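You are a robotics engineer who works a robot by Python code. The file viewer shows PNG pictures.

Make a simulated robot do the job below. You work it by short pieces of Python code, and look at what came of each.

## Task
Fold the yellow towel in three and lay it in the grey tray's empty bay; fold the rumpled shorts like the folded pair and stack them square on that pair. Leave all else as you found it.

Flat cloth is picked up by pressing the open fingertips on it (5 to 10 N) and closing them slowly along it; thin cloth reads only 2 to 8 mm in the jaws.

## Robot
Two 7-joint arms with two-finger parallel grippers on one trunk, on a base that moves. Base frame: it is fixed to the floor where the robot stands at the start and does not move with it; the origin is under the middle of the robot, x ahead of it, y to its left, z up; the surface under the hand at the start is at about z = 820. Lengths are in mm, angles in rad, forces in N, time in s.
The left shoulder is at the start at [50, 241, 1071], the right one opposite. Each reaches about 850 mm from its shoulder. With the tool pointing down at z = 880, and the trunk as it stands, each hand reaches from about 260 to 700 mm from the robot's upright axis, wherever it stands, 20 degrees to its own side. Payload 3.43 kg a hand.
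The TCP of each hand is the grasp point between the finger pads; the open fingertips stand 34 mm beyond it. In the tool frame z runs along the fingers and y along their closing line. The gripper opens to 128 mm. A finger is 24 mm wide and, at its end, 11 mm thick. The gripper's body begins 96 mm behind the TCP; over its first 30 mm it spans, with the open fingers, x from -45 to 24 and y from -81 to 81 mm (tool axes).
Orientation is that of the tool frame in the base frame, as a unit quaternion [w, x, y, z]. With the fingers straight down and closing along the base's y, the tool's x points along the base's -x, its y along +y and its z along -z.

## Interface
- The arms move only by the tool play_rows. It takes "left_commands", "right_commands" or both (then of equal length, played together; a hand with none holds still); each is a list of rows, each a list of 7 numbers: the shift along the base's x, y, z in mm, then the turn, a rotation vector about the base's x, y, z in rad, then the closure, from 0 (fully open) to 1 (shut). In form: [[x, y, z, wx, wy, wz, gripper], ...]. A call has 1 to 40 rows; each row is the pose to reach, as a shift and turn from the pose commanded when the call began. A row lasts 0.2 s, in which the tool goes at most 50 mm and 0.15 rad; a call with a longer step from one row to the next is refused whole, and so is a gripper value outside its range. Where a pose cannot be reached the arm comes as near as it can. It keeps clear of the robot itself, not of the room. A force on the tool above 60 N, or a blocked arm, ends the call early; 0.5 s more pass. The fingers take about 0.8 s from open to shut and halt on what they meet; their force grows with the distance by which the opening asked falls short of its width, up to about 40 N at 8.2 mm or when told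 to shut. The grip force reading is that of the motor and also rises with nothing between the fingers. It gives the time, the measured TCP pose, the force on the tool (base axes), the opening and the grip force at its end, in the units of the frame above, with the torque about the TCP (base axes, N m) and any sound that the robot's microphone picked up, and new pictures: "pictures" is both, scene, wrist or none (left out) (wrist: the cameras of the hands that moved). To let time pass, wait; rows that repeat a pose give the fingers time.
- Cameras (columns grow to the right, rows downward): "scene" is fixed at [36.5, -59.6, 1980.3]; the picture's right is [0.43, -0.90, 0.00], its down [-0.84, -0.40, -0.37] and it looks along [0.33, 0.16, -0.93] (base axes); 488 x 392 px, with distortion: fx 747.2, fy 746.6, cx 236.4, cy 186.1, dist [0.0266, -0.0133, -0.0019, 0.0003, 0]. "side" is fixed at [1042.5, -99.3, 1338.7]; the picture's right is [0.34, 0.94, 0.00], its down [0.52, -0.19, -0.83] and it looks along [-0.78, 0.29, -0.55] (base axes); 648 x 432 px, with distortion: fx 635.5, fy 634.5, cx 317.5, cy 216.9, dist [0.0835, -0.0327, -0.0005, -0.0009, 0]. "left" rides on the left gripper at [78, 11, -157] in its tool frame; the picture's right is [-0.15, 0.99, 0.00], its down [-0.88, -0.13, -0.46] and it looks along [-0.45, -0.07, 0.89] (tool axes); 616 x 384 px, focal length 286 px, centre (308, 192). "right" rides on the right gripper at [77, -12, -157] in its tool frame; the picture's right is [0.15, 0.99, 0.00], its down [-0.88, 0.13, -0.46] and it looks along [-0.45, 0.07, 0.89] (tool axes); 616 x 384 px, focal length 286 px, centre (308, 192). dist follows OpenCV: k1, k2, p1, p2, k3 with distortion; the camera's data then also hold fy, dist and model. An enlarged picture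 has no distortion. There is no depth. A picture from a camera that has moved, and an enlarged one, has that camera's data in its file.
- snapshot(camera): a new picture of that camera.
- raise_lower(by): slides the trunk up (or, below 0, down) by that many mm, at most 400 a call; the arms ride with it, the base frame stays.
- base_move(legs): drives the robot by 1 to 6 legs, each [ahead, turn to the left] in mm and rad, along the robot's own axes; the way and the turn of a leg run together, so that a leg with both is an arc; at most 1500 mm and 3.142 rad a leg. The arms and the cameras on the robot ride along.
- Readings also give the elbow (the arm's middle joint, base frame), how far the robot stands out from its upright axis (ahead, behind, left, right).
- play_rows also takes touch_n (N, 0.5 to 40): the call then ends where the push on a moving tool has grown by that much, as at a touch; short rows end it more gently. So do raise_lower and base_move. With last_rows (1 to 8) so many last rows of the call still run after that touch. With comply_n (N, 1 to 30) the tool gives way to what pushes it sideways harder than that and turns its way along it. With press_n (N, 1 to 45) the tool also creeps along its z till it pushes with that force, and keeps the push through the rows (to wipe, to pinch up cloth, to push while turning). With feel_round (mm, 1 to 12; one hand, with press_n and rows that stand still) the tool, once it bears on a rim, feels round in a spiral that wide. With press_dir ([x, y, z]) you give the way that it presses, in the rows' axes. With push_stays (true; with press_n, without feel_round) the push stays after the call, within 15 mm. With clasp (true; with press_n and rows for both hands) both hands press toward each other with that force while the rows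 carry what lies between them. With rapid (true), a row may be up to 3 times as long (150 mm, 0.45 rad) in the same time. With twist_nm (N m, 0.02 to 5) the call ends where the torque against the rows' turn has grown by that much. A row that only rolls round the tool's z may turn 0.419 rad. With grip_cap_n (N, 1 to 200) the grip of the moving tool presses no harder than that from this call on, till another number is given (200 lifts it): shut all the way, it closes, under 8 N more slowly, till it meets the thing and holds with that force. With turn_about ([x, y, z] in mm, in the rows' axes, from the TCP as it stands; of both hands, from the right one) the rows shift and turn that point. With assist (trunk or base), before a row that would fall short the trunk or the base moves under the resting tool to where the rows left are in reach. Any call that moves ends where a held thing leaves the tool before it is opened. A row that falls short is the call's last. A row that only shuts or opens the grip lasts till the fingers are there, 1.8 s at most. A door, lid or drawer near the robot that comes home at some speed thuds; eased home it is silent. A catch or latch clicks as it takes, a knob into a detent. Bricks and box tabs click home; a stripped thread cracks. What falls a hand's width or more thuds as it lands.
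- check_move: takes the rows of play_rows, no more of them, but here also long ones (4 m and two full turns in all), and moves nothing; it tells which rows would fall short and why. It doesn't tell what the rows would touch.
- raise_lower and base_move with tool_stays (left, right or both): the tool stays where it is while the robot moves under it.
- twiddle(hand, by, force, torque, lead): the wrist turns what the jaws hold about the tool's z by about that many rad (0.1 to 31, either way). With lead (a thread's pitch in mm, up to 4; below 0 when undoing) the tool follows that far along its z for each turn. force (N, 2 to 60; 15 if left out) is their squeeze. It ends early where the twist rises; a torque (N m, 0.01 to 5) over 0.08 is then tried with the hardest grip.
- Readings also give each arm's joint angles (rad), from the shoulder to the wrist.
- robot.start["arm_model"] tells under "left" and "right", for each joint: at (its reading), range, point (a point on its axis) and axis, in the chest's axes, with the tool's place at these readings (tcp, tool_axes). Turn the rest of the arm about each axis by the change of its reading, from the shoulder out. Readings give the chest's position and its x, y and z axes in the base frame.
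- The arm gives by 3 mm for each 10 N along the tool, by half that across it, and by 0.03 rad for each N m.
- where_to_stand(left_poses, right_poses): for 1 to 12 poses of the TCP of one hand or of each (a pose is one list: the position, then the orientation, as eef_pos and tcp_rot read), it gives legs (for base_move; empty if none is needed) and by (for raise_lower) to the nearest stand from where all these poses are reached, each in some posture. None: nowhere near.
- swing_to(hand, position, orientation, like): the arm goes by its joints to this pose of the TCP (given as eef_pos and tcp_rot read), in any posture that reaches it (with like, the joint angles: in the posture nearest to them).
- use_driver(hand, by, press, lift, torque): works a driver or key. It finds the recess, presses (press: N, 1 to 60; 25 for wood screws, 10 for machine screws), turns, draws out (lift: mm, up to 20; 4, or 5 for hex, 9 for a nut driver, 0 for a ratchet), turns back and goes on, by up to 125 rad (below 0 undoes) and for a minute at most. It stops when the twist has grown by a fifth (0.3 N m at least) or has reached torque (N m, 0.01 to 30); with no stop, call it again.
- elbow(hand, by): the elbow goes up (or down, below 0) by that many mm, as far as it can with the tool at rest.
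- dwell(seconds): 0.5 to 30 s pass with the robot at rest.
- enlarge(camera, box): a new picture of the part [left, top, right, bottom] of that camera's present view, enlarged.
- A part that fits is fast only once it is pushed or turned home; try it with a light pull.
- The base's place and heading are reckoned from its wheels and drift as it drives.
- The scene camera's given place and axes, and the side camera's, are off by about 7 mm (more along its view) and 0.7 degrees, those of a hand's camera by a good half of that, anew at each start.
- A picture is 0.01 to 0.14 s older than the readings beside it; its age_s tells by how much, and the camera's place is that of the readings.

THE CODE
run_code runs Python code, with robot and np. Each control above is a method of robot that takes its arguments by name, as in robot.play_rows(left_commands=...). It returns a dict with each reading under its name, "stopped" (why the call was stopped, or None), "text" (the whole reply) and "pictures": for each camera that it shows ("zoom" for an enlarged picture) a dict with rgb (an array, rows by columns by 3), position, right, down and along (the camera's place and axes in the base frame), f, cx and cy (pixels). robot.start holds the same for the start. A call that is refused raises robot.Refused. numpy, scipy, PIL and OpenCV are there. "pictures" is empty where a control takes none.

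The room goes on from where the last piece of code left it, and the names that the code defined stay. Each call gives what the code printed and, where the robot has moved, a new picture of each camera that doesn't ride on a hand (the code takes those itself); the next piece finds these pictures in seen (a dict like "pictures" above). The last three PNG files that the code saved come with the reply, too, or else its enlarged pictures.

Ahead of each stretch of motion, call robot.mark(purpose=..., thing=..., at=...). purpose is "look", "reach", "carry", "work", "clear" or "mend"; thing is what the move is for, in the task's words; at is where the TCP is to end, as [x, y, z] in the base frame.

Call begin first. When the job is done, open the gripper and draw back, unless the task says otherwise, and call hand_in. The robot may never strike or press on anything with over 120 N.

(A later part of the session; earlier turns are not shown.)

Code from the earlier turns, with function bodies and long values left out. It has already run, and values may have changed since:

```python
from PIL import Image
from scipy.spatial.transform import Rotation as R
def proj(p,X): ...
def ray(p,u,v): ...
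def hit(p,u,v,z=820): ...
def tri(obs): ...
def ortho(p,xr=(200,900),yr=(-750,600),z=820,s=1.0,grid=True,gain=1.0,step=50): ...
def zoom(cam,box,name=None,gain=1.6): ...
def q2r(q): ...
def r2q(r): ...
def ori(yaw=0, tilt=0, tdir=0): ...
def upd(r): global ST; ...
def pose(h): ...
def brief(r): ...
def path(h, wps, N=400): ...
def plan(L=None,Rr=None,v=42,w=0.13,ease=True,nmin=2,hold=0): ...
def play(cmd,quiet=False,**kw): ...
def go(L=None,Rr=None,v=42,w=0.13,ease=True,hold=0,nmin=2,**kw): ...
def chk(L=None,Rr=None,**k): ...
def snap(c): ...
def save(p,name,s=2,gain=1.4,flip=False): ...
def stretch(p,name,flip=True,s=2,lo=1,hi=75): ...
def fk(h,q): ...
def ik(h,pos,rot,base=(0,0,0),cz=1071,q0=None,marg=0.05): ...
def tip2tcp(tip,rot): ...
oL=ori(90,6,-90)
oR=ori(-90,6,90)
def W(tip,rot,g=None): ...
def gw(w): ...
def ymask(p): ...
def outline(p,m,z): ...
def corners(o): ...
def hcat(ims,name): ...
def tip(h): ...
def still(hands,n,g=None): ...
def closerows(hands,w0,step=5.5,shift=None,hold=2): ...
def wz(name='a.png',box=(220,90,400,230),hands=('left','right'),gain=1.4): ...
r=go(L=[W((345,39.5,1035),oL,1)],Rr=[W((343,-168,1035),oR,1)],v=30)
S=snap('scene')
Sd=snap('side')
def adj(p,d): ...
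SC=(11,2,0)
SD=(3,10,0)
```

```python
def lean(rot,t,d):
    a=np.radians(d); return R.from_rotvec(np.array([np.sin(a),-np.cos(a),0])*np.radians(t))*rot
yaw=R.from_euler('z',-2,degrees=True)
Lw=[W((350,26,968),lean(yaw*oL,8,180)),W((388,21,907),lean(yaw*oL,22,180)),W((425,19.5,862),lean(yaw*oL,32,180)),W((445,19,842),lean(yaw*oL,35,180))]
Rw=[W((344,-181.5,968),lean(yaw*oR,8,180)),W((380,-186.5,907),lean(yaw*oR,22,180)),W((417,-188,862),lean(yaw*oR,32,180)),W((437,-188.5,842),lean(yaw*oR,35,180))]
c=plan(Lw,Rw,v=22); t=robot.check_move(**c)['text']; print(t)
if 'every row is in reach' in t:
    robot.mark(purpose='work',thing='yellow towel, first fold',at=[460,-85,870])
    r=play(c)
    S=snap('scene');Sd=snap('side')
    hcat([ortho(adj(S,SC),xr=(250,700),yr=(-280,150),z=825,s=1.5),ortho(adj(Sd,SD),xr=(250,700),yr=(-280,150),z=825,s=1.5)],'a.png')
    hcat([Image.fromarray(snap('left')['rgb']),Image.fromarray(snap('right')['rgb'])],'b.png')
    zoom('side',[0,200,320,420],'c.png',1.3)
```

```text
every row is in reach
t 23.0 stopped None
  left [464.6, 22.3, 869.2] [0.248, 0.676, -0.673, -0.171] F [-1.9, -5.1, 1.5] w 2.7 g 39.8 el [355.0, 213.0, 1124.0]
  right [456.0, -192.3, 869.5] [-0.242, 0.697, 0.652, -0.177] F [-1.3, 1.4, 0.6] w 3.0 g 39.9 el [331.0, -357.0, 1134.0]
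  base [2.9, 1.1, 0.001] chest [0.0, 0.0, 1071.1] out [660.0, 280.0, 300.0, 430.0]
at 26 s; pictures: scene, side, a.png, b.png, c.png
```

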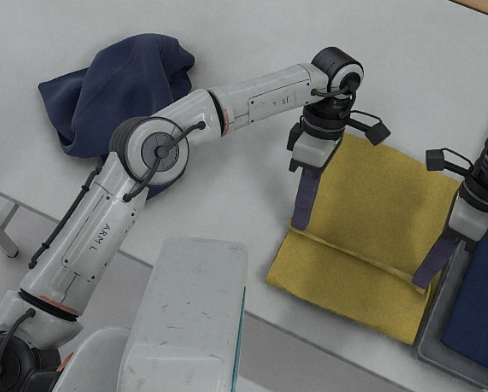

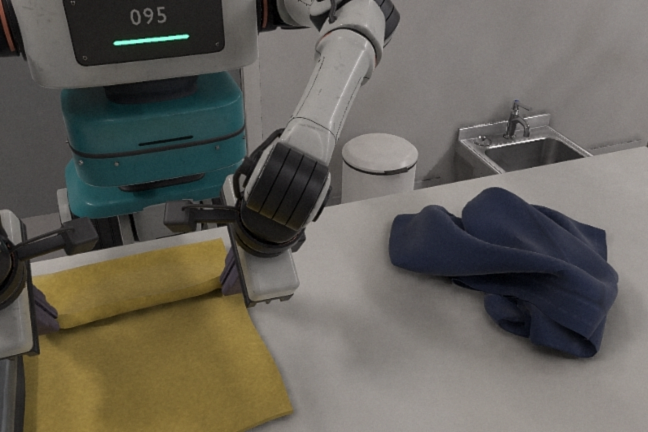

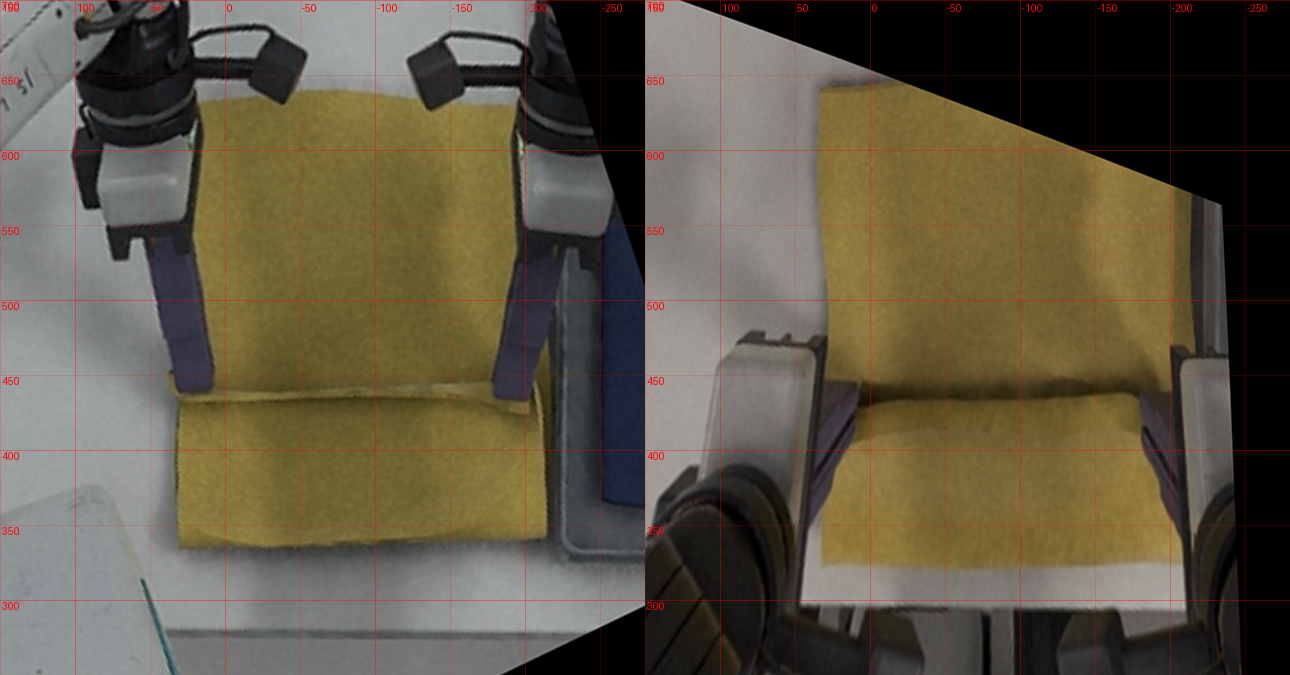

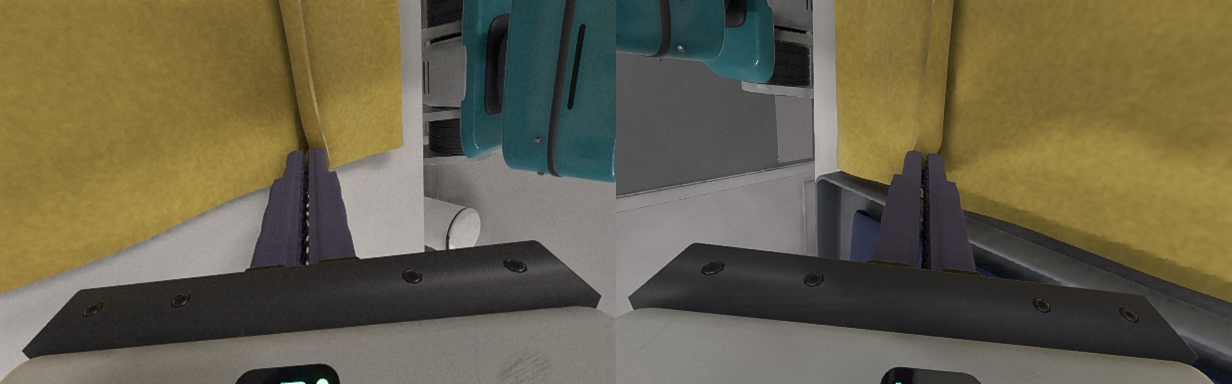

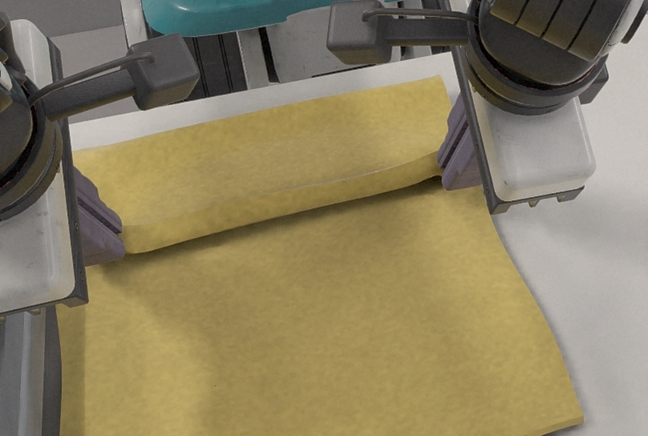

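```python
robot.mark(purpose='clear',thing='yellow towel, first flap',at=[500,-85,885])
r=play({'left_commands':[[0,0,1,0,0,0,gw(12)],[0,0,2,0,0,0,gw(22)],[1,0,3,0,0,0,gw(24)]],'right_commands':[[0,0,1,0,0,0,gw(12)],[0,0,2,0,0,0,gw(22)],[1,0,3,0,0,0,gw(24)]]},quiet=True)
oL2=yaw*ori(90,10,-90); oR2=yaw*ori(-90,5,90)
Lw=[W((485,19,853),lean(yaw*oL,30,180),gw(24)),W((550,17,870),lean(oL2,10,180),gw(34)),W((614,14,850),oL2,gw(34))]
Rw=[W((477,-188.5,853),lean(yaw*oR,30,180),gw(24)),W((545,-190,870),lean(oR2,10,180),gw(34)),W((608,-192,850),oR2,gw(34))]
c=plan(Lw,Rw,v=30); t=robot.check_move(**c)['text']; print(t)
if 'every row is in reach' in t:
    robot.mark(purpose='reach',thing='yellow towel, far corners',at=[611,-89,884])
    r=play(c)
    S=snap('scene');Sd=snap('side');pl=snap('left');pr=snap('right')
    hcat([ortho(adj(S,SC),xr=(250,700),yr=(-280,150),z=825,s=1.5),ortho(adj(Sd,SD),xr=(250,700),yr=(-280,150),z=825,s=1.5)],'a.png')
    hcat([ortho(pl,xr=(300,680),yr=(-90,90),z=824,s=2.5,step=20),ortho(pr,xr=(300,680),yr=(-260,-80),z=824,s=2.5,step=20)],'b.png')
    zoom('side',[0,200,320,420],'c.png',1.3)
```

```text
every row is in reach
t 29.6 stopped None
  left [613.5, 19.8, 883.3] [-0.063, -0.69, 0.718, -0.062] F [-1.5, 1.0, -0.7] w 33.8 g 0.1 el [351.0, 204.0, 1138.0]
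  right [608.6, -194.5, 883.4] [-0.032, 0.719, 0.694, 0.03] F [-0.5, 0.3, 0.1] w 34.2 g 0.1 el [335.0, -333.0, 1155.0]
  base [2.9, 1.1, 0.001] chest [0.0, 0.0, 1071.1] out [680.0, 280.0, 300.0, 410.0]
at 30 s; pictures: scene, side, a.png, b.png, c.png
```

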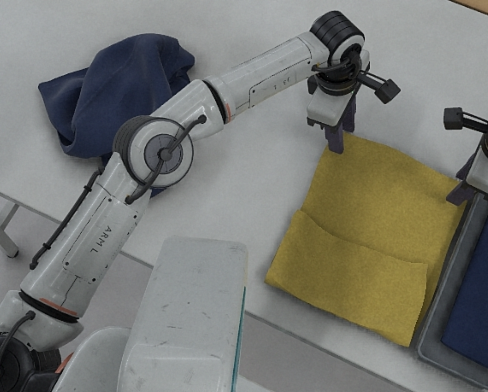

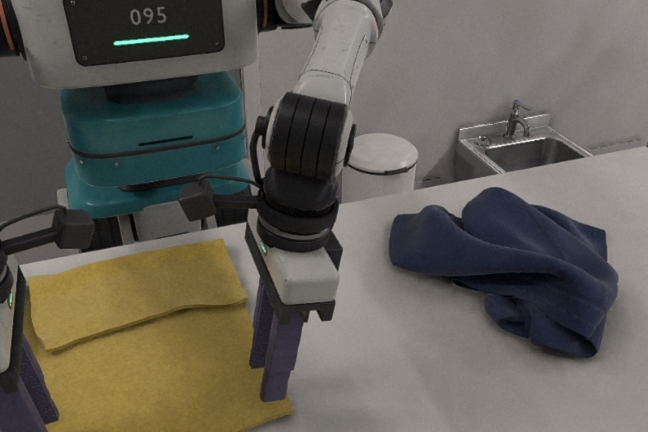

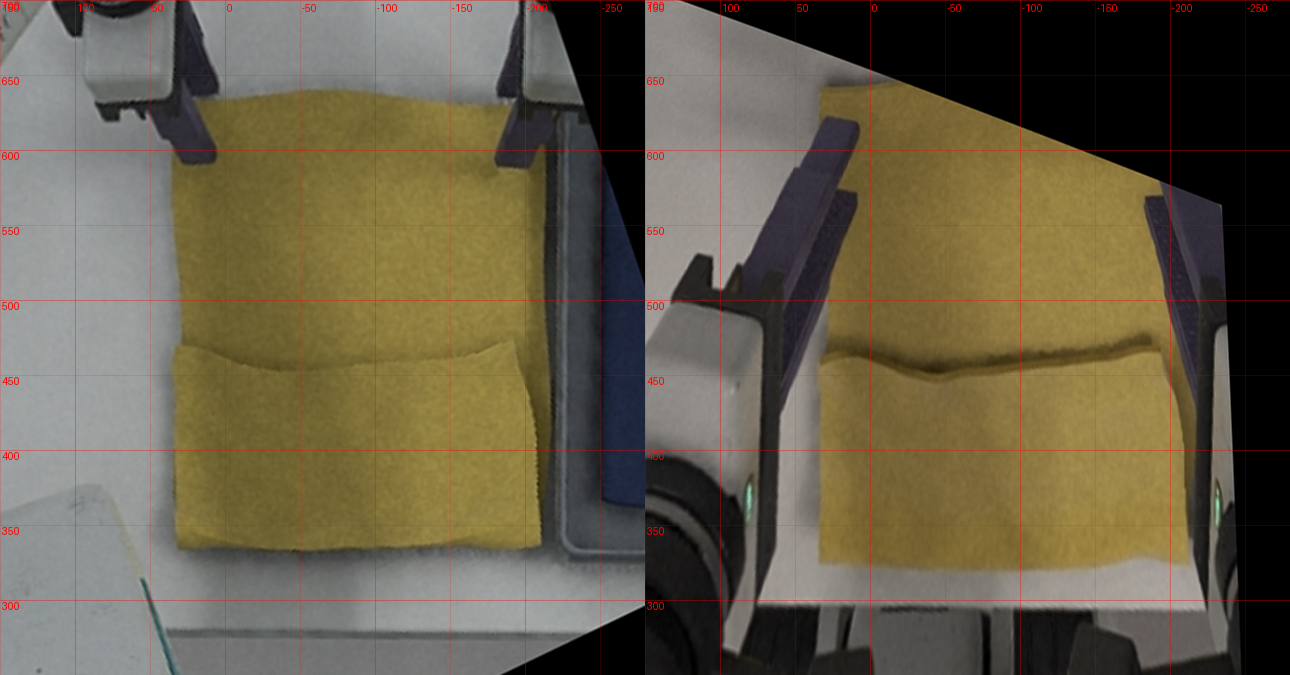

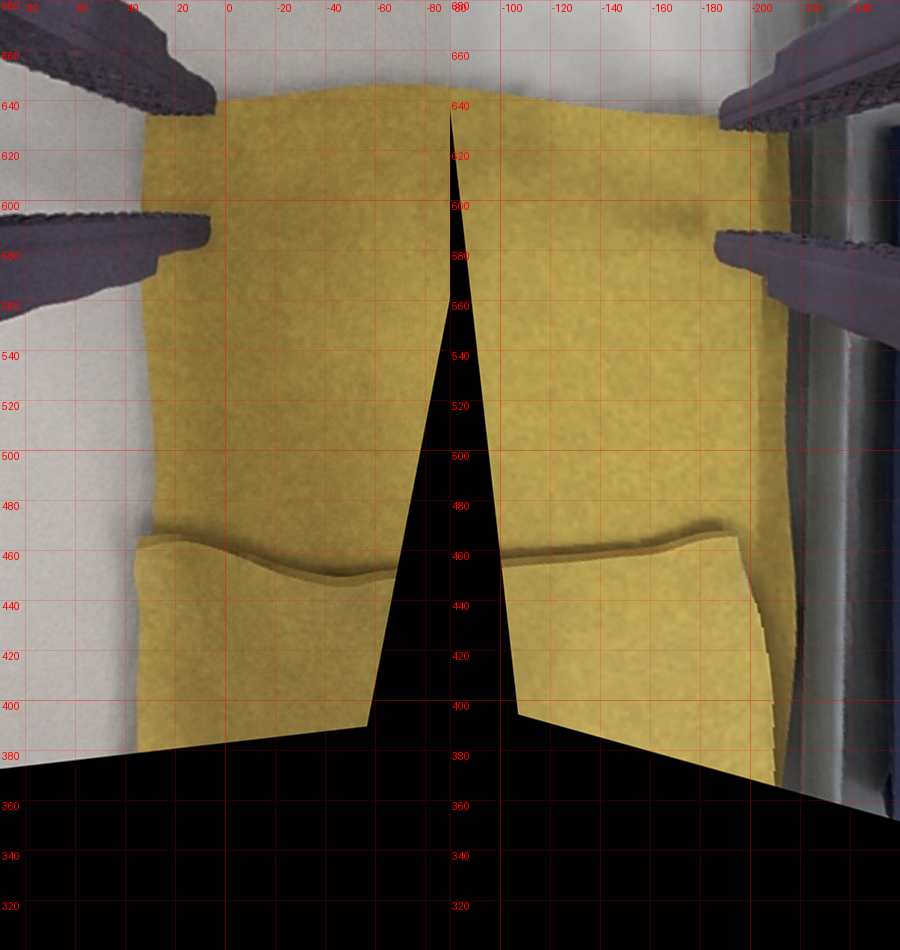

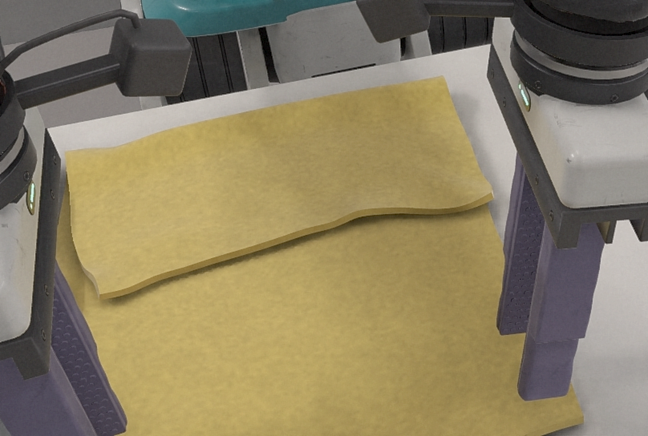

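```python
robot.mark(purpose='reach',thing='yellow towel, far corners',at=[612,-89,858])
r=go(L=[W((616,13,828),oL2)],Rr=[W((610,-193,827.5),oR2)],quiet=True)
r=play(still(['left','right'],4),press_n=7,press_dir=[0,0,-1])
print(tip('left'),tip('right'))
robot.mark(purpose='work',thing='yellow towel, pinch far hem',at=[612,-89,858])
r=play(closerows(['left','right'],34,step=7,hold=1),press_n=7,press_dir=[0,0,-1])
S=snap('scene');Sd=snap('side')
hcat([ortho(adj(S,SC),xr=(250,700),yr=(-280,150),z=825,s=1.5),ortho(adj(Sd,SD),xr=(250,700),yr=(-280,150),z=825,s=1.5)],'a.png')
wz('b.png')
```

```text
t 31.9 stopped None
  left [617.1, 18.9, 859.0] [-0.06, -0.691, 0.718, -0.059] F [-1.5, -0.2, 5.9] w 33.8 g 0.2 el [353.0, 197.0, 1121.0]
  right [610.0, -196.6, 858.1] [-0.031, 0.719, 0.693, 0.031] F [1.0, 1.1, 6.1] w 34.2 g 0.0 el [338.0, -334.0, 1142.0]
  base [2.9, 1.1, 0.001] chest [-0.7, -0.0, 1071.2] out [680.0, 280.0, 300.0, 410.0]
[616.94286551  13.20059415 825.48146659] [ 610.05485561 -193.62091816  824.23080954]
t 34.9 stopped None
  left [616.4, 18.4, 858.8] [-0.06, -0.693, 0.716, -0.061] F [-1.9, -1.7, 6.8] w 7.2 g 26.3 el [354.0, 198.0, 1121.0]
  right [609.3, -195.2, 858.2] [-0.028, 0.718, 0.695, 0.033] F [0.6, 1.8, 7.0] w 3.4 g 39.9 el [337.0, -336.0, 1143.0]
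  base [2.9, 1.1, 0.001] chest [-1.1, 0.1, 1071.2] out [680.0, 280.0, 300.0, 410.0]
at 35 s; pictures: scene, side, a.png, b.png
```

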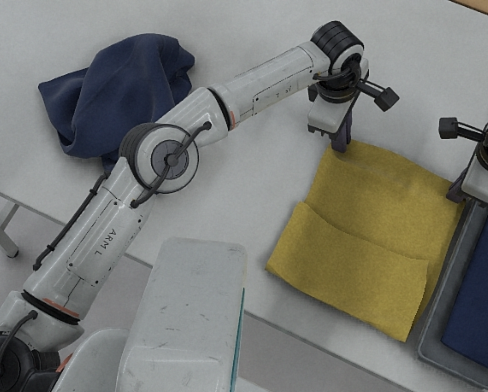

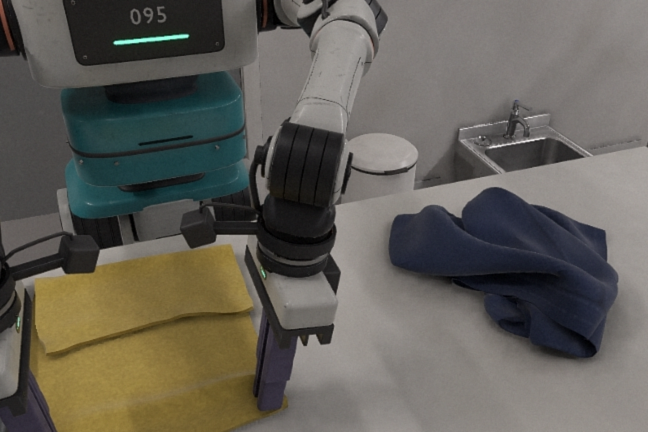

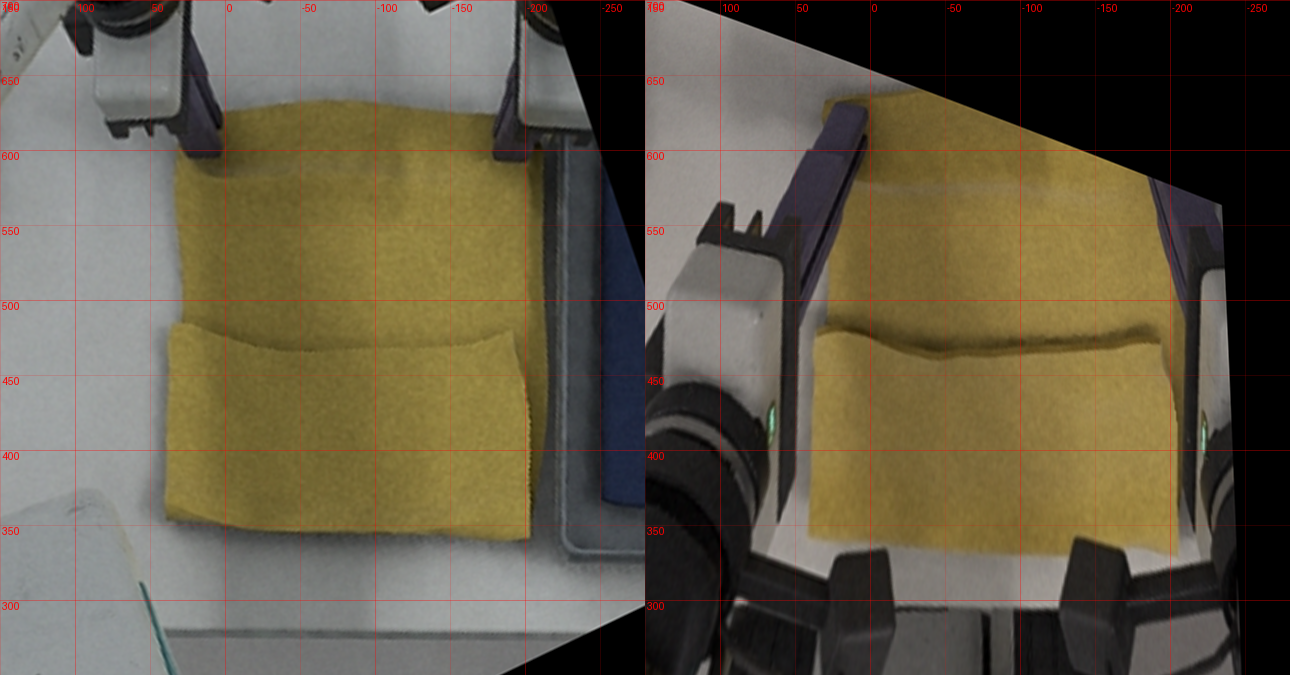

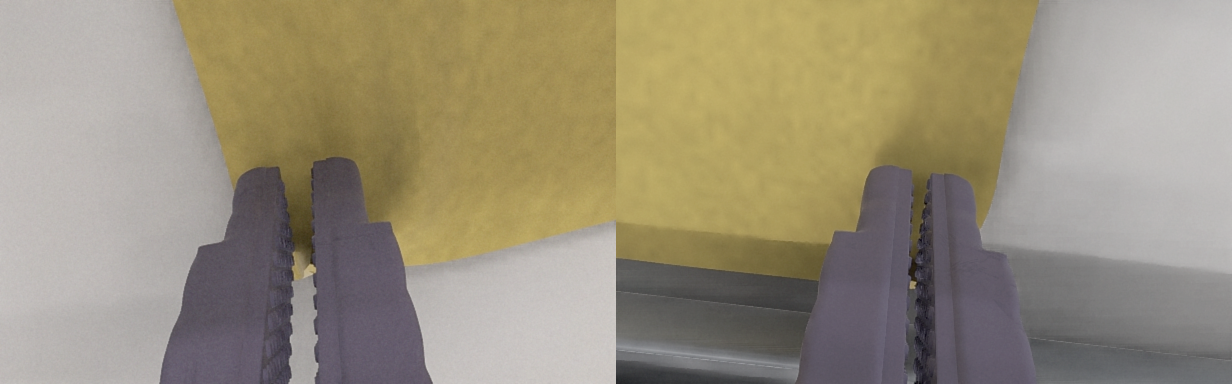

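```python
oLe=ori(90,6,-90); oRe=ori(-90,6,90)
Lw=[W((600,14.5,864),oL2,1),W((555,17,903),lean(oLe,3,0),1),W((497,19,921),lean(oLe,8,0),1),W((440,21,900),lean(oLe,13,0),1),W((402,22,867),lean(oLe,17,0),1),W((384,22,846),lean(oLe,18,0),1)]
Rw=[W((593,-191.5,864),oR2,1),W((547,-189.5,903),lean(oRe,3,0),1),W((488,-187.5,921),lean(oRe,8,0),1),W((430,-185.5,900),lean(oRe,13,0),1),W((392,-184.5,867),lean(oRe,17,0),1),W((374,-184.5,846),lean(oRe,18,0),1)]
c=plan(Lw,Rw,v=22); t=robot.check_move(**c)['text']; print(t)
if 'every row is in reach' in t:
    robot.mark(purpose='work',thing='yellow towel, second fold',at=[368,-81,878])
    r=play(c)
    S=snap('scene');Sd=snap('side')
    hcat([ortho(adj(S,SC),xr=(250,700),yr=(-280,150),z=830,s=1.5),ortho(adj(Sd,SD),xr=(250,700),yr=(-280,150),z=830,s=1.5)],'a.png')
    hcat([Image.fromarray(snap('left')['rgb']),Image.fromarray(snap('right')['rgb'])],'b.png')
    zoom('side',[0,200,320,420],'c.png',1.3)
```

```text
every row is in reach
t 38.6 stopped None
  left [374.0, 25.5, 875.6] [0.07, -0.691, 0.704, -0.148] F [-1.4, -1.8, 2.0] w 7.2 g 26.4 el [235.0, 244.0, 1320.0]
  right [364.0, -188.8, 875.3] [0.071, 0.693, 0.702, 0.147] F [1.3, 4.0, 2.0] w 3.4 g 39.7 el [202.0, -490.0, 1179.0]
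  base [2.9, 1.1, 0.001] chest [0.1, 0.0, 1070.6] out [410.0, 280.0, 320.0, 560.0]
at 39 s; pictures: scene, side, a.png, b.png, c.png
```

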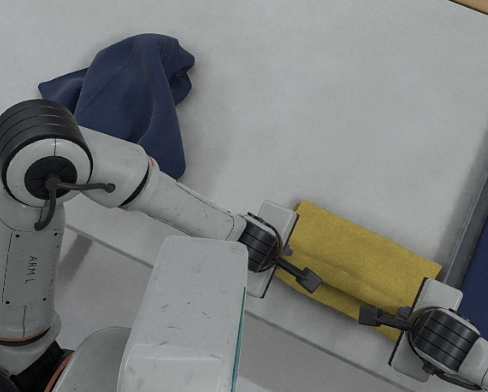

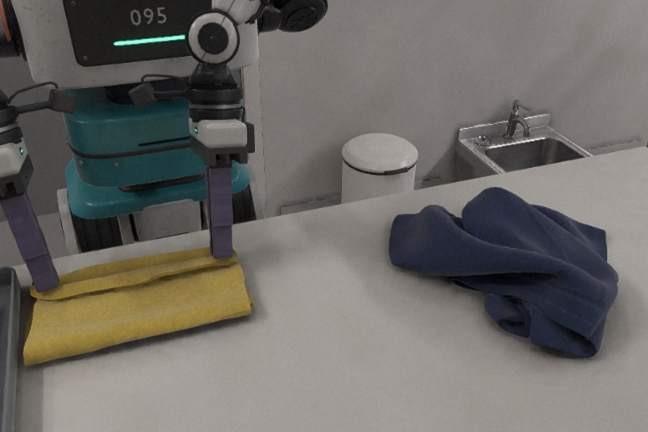

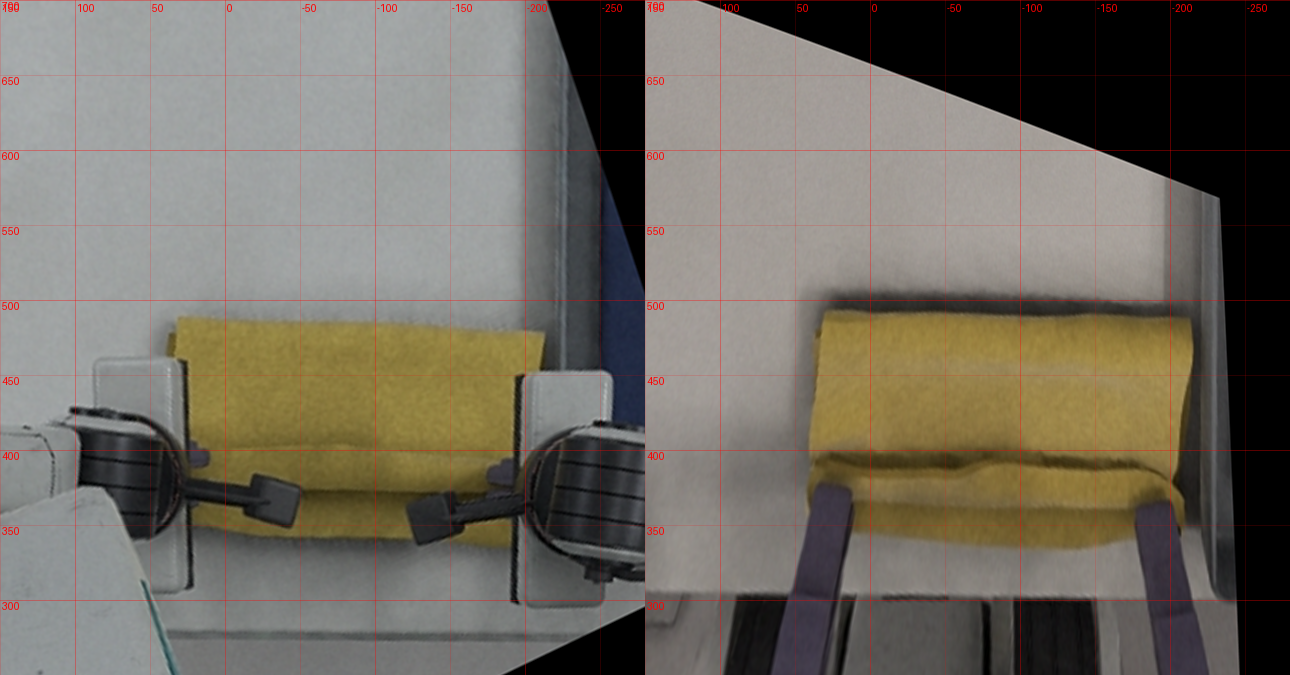

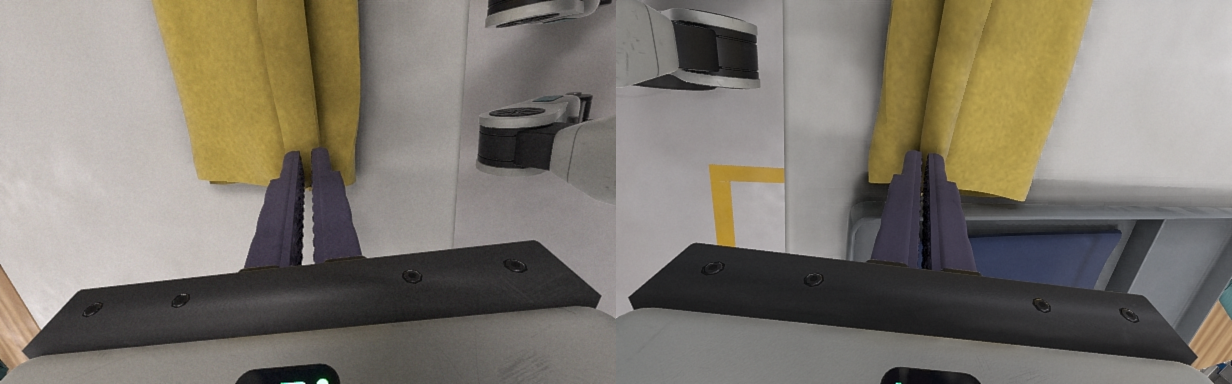

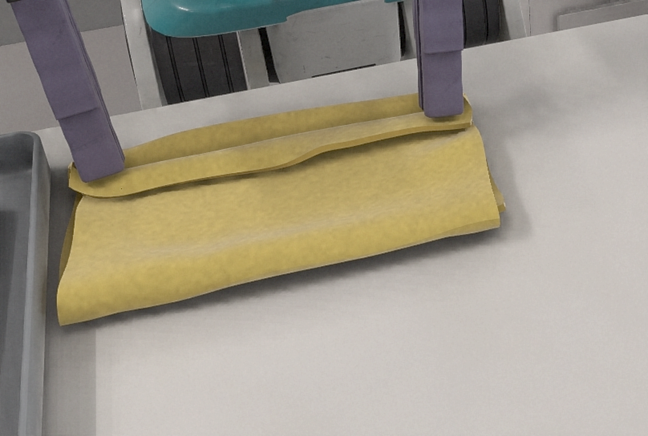

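```python
robot.mark(purpose='clear',thing='yellow towel, second flap',at=[380,-81,935])
rows=[[0,0,1,0,0,0,gw(14)],[-2,0,3,0,0,0,gw(26)],[-6,0,6,0,0,0,gw(28)],[-14,0,12,0,0,0,gw(28)],[-20,0,26,0,0,0,gw(28)],[-18,0,45,0,0,0,gw(32)],[-10,0,60,0,0,0,gw(40)]]
c={'left_commands':rows,'right_commands':rows}
print(robot.check_move(**c)['text'])
r=play(c)
S=snap('scene');Sd=snap('side')
hcat([ortho(adj(S,SC),xr=(250,700),yr=(-280,150),z=830,s=1.5),ortho(adj(Sd,SD),xr=(250,700),yr=(-280,150),z=830,s=1.5)],'a.png')
pl=snap('left');pr=snap('right')
hcat([ortho(pl,xr=(300,540),yr=(-90,90),z=833,s=3,step=20),ortho(pr,xr=(300,540),yr=(-260,-80),z=833,s=3,step=20)],'b.png')
zoom('side',[0,200,320,420],'c.png',1.3)
```

```text
every row is in reach
t 40.6 stopped None
  left [363.8, 25.9, 934.5] [0.073, -0.69, 0.705, -0.147] F [0.1, 0.4, 2.3] w 40.3 g 0.0 el [222.0, 291.0, 1325.0]
  right [354.3, -189.5, 935.2] [0.073, 0.693, 0.702, 0.144] F [0.1, 0.0, 0.1] w 39.9 g 0.1 el [181.0, -494.0, 1196.0]
  base [2.9, 1.1, 0.001] chest [0.0, 0.0, 1071.2] out [400.0, 280.0, 360.0, 560.0]
at 41 s; pictures: scene, side, a.png, b.png, c.png
```

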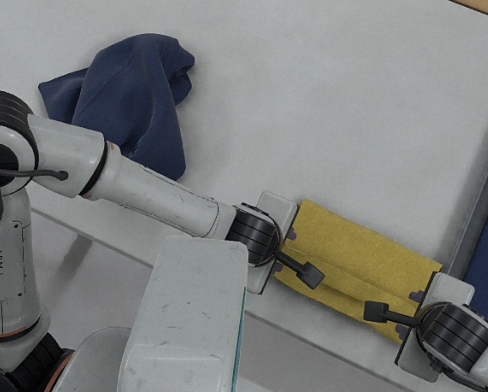

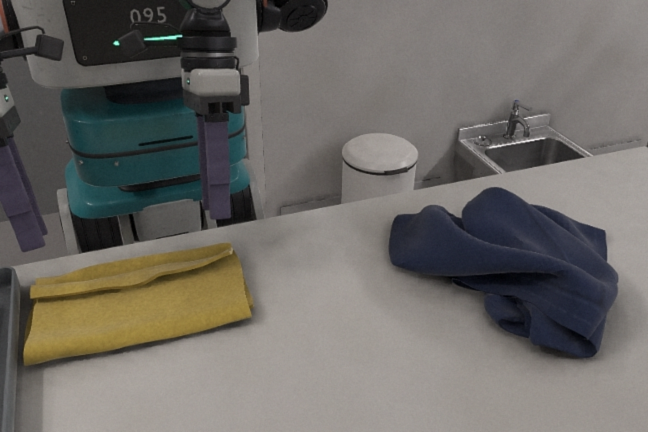

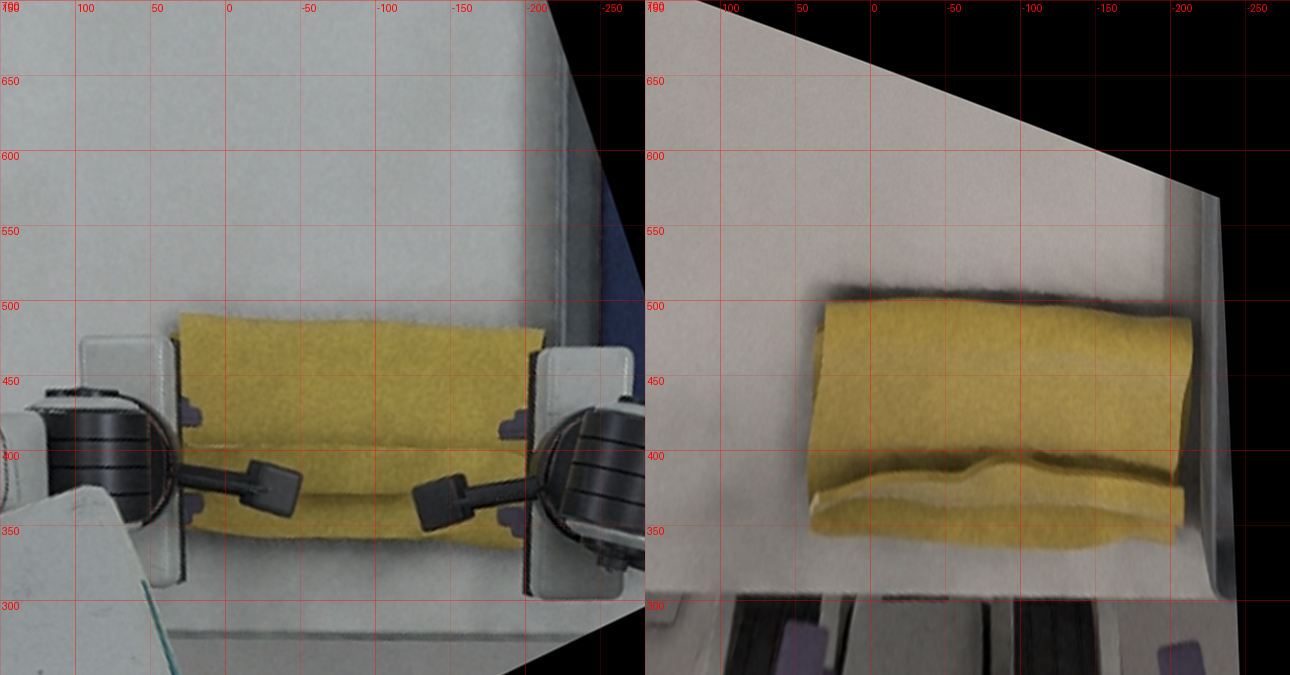

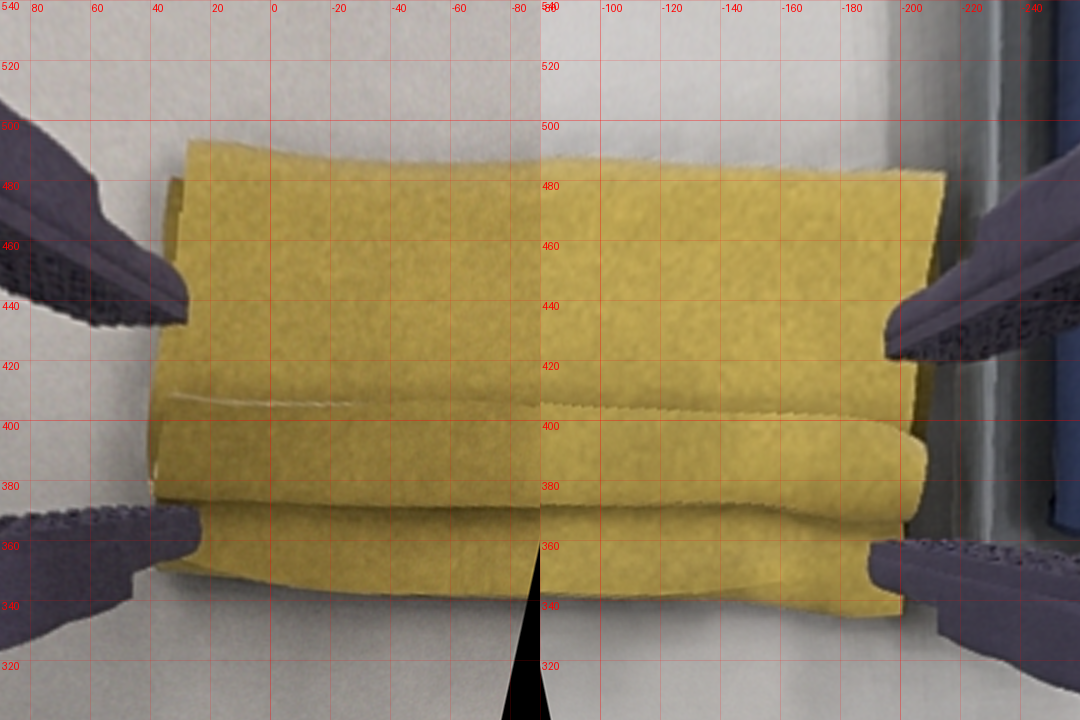

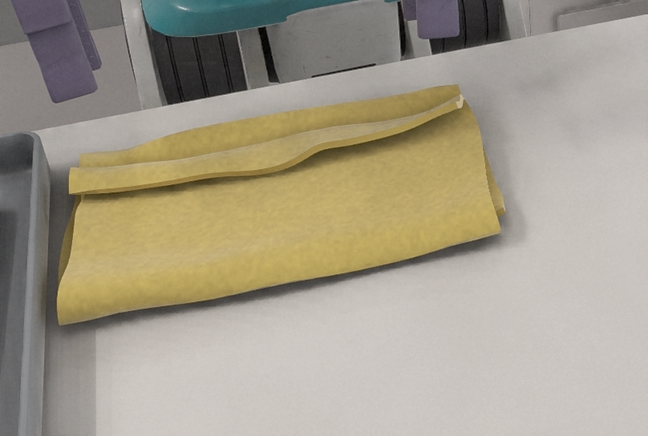

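```python
oL3=lean(ori(90,9,-90),12,0); oR3=lean(ori(-90,9,90),12,0)
Lw=[W((425,14,885),oL3,gw(40)),W((450,10,856),oL3,gw(40)),W((440,10,844),oL3,gw(40)),W((400,10,843.5),oL3,gw(42)),W((368,10,845),oL3,gw(50))]
Rw=[W((420,-180,885),oR3,gw(40)),W((446,-178,856),oR3,gw(40)),W((436,-178,843),oR3,gw(40)),W((392,-178,843),oR3,gw(42)),W((356,-178,845),oR3,gw(50))]
c=plan(Lw,Rw,v=14); t=robot.check_move(**c)['text']; print(t)
def views(xr=(300,540),z=833):
    global S,Sd,pl,pr
    S=snap('scene');Sd=snap('side');pl=snap('left');pr=snap('right')
    hcat([ortho(pl,xr=xr,yr=(-90,90),z=z,s=3,step=20),ortho(pr,xr=xr,yr=(-260,-80),z=z,s=3,step=20)],'b.png')
    zoom('side',[0,200,320,420],'c.png',1.3)
if 'every row is in reach' in t:
    robot.mark(purpose='mend',thing='yellow towel, curled hem',at=[355,-84,878])
    r=play(c); views()
```

```text
every row is in reach
t 44.2 stopped None
  left [361.1, 15.4, 878.0] [0.017, -0.695, 0.707, -0.127] F [1.2, -0.4, 2.4] w 50.2 g 0.0 el [258.0, 276.0, 1299.0]
  right [349.0, -183.0, 877.7] [0.019, 0.695, 0.707, 0.13] F [0.8, 2.1, 0.5] w 49.8 g 0.1 el [198.0, -494.0, 1173.0]
  base [2.9, 1.1, 0.001] chest [0.0, 0.1, 1070.8] out [410.0, 280.0, 350.0, 560.0]
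at 44 s; pictures: scene, side, b.png, c.png
```

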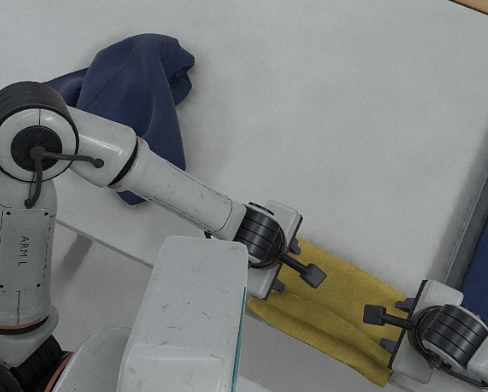

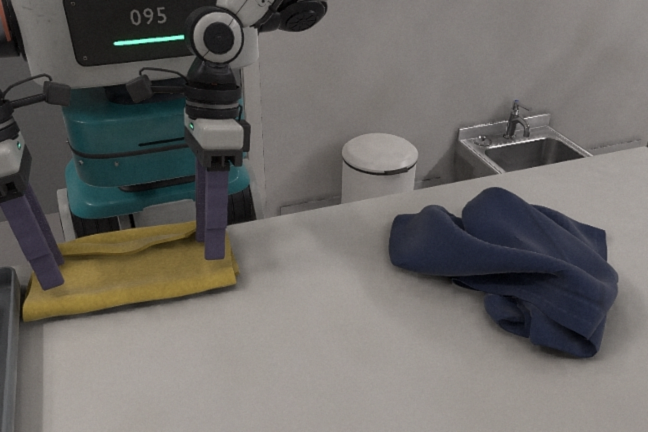

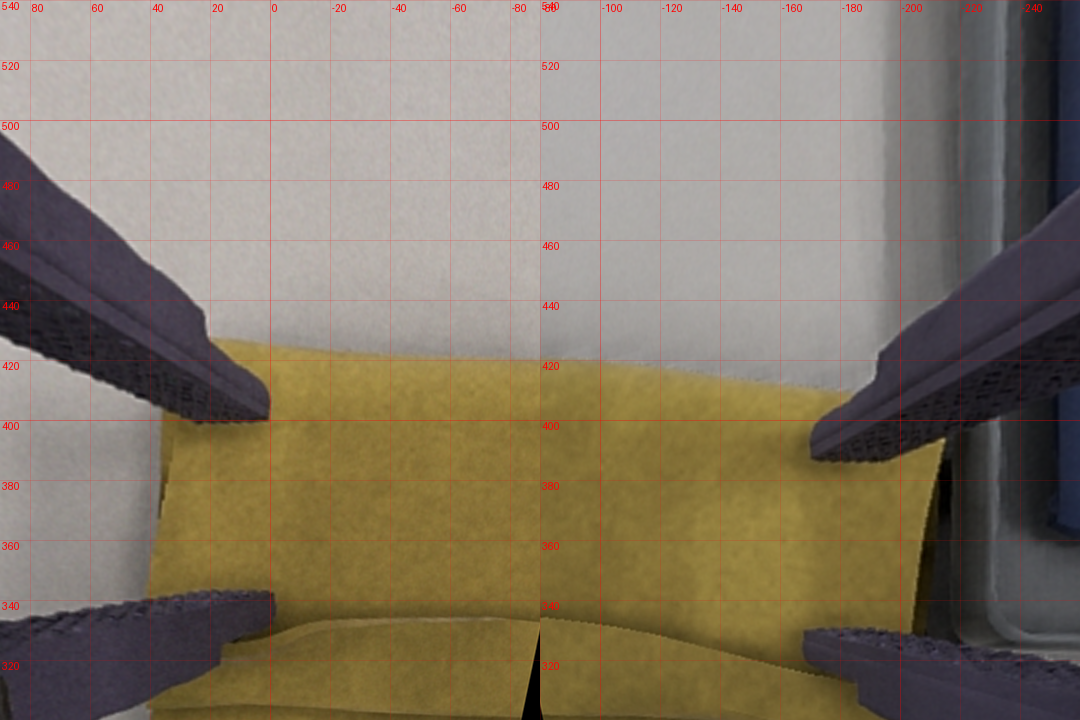

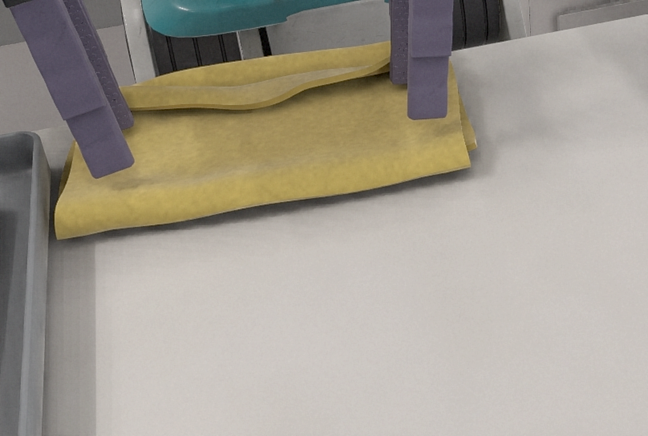

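```python
hcat([ortho(pl,xr=(230,450),yr=(-110,70),z=833,s=3.5,step=20,gain=1.3),ortho(pr,xr=(230,450),yr=(-250,-70),z=833,s=3.5,step=20,gain=1.3)],'a.png')
wz('b.png',(200,0,480,220),gain=1.2)
zoom('side',[20,200,260,330],'c.png',1.3)
```

```text
at 44 s; pictures: a.png, b.png, c.png
```

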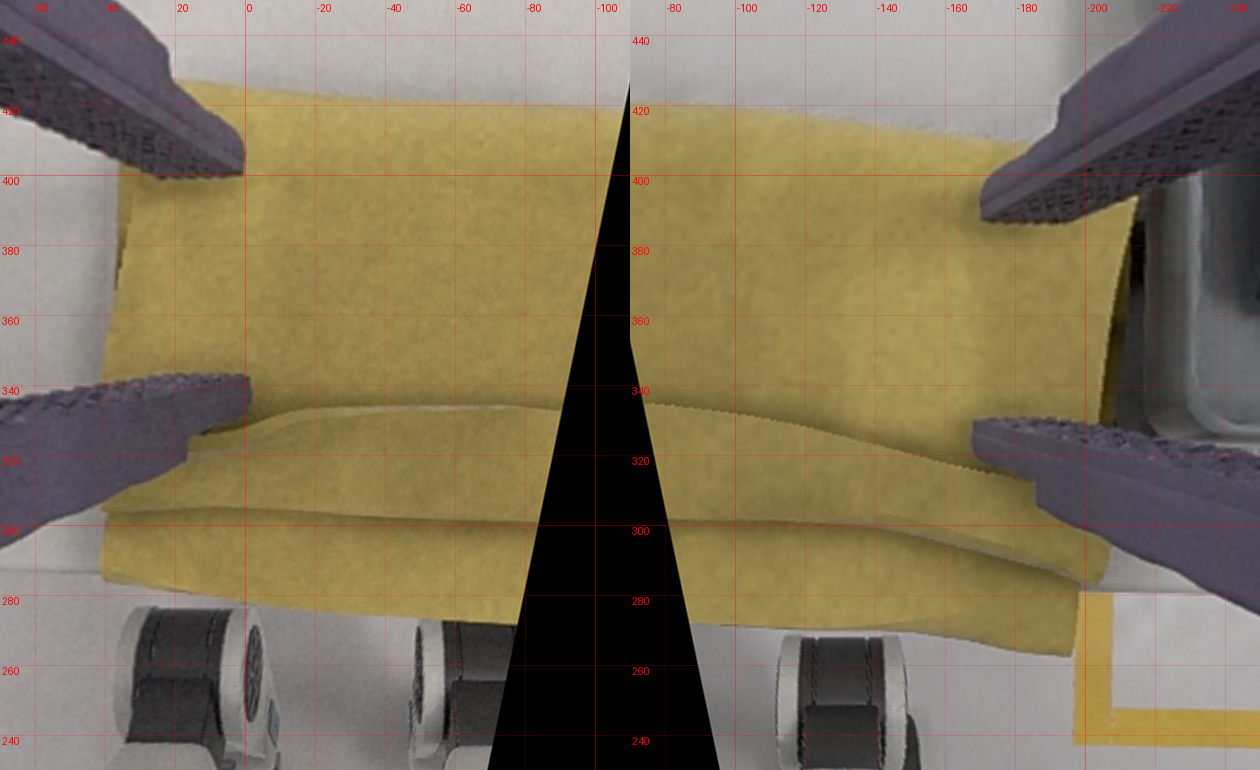

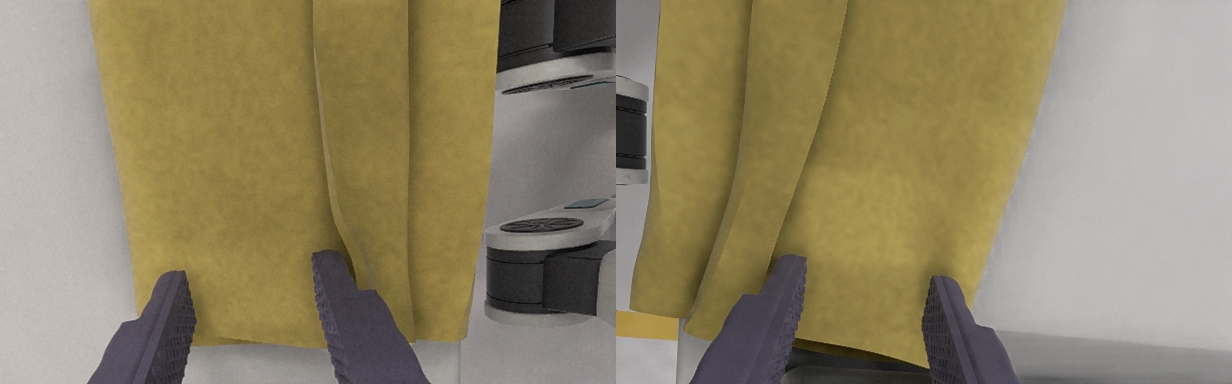

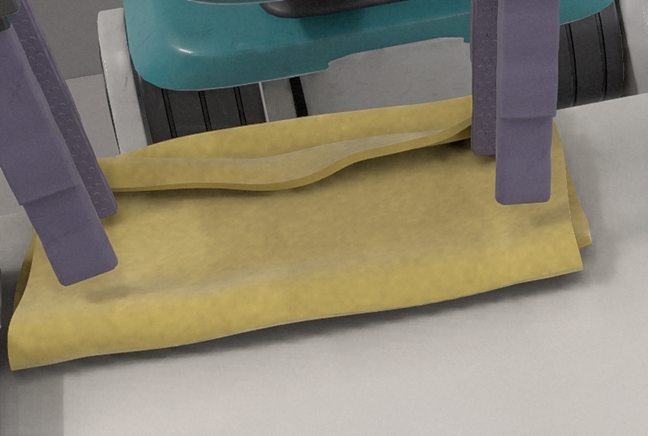

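```python
def planted(Px,y,Pz,al,w,o):
    a=np.radians(al); u=np.array([np.cos(a),0,-np.sin(a)])
    c=np.array([Px,y,Pz+1.9])-(w/2+8)*u
    return W(c,lean(o,al,180),gw(w))
bL=ori(90,9,-90); bR=ori(-90,9,90)
seq=[(5,50),(10,60),(14,71),(14.5,84),(12,100),(8,112)]
Lw=[planted(402,10,830,a,w,bL) for a,w in seq]; Rw=[planted(389,-178,830,a,w,bR) for a,w in seq]
c0=plan(Lw[:1],Rw[:1],v=10,w=0.08)
print(robot.check_move(**plan(Lw,Rw))['text'])
robot.mark(purpose='mend',thing='yellow towel, curled hem',at=[345,-84,875])
r=play(c0)
def rowsof(h,wps):
    p0,r0=CMD[h] if h in CMD else pose(h)
    return [list(np.array(w[0])-p0)+list((w[1]*r0.inv()).as_rotvec())+[w[2]] for w in wps]
CMD={'left':Lw[0][:2],'right':Rw[0][:2]}
views()
```

```text
every row is in reach
t 45.8 stopped None
  left [372.0, 15.1, 869.0] [0.083, 0.709, -0.7, 0.027] F [-2.6, 0.3, 2.4] w 50.2 g 0.0 el [303.1, 304.0, 1240.0]
  right [358.9, -183.0, 868.7] [-0.088, 0.707, 0.702, 0.026] F [-0.4, -0.1, 3.3] w 49.8 g 0.1 el [231.0, -472.0, 1173.0]
  base [2.9, 1.1, 0.001] chest [-0.2, 0.0, 1071.6] out [450.0, 280.0, 370.0, 540.0]
at 46 s; pictures: scene, side, b.png, c.png
```

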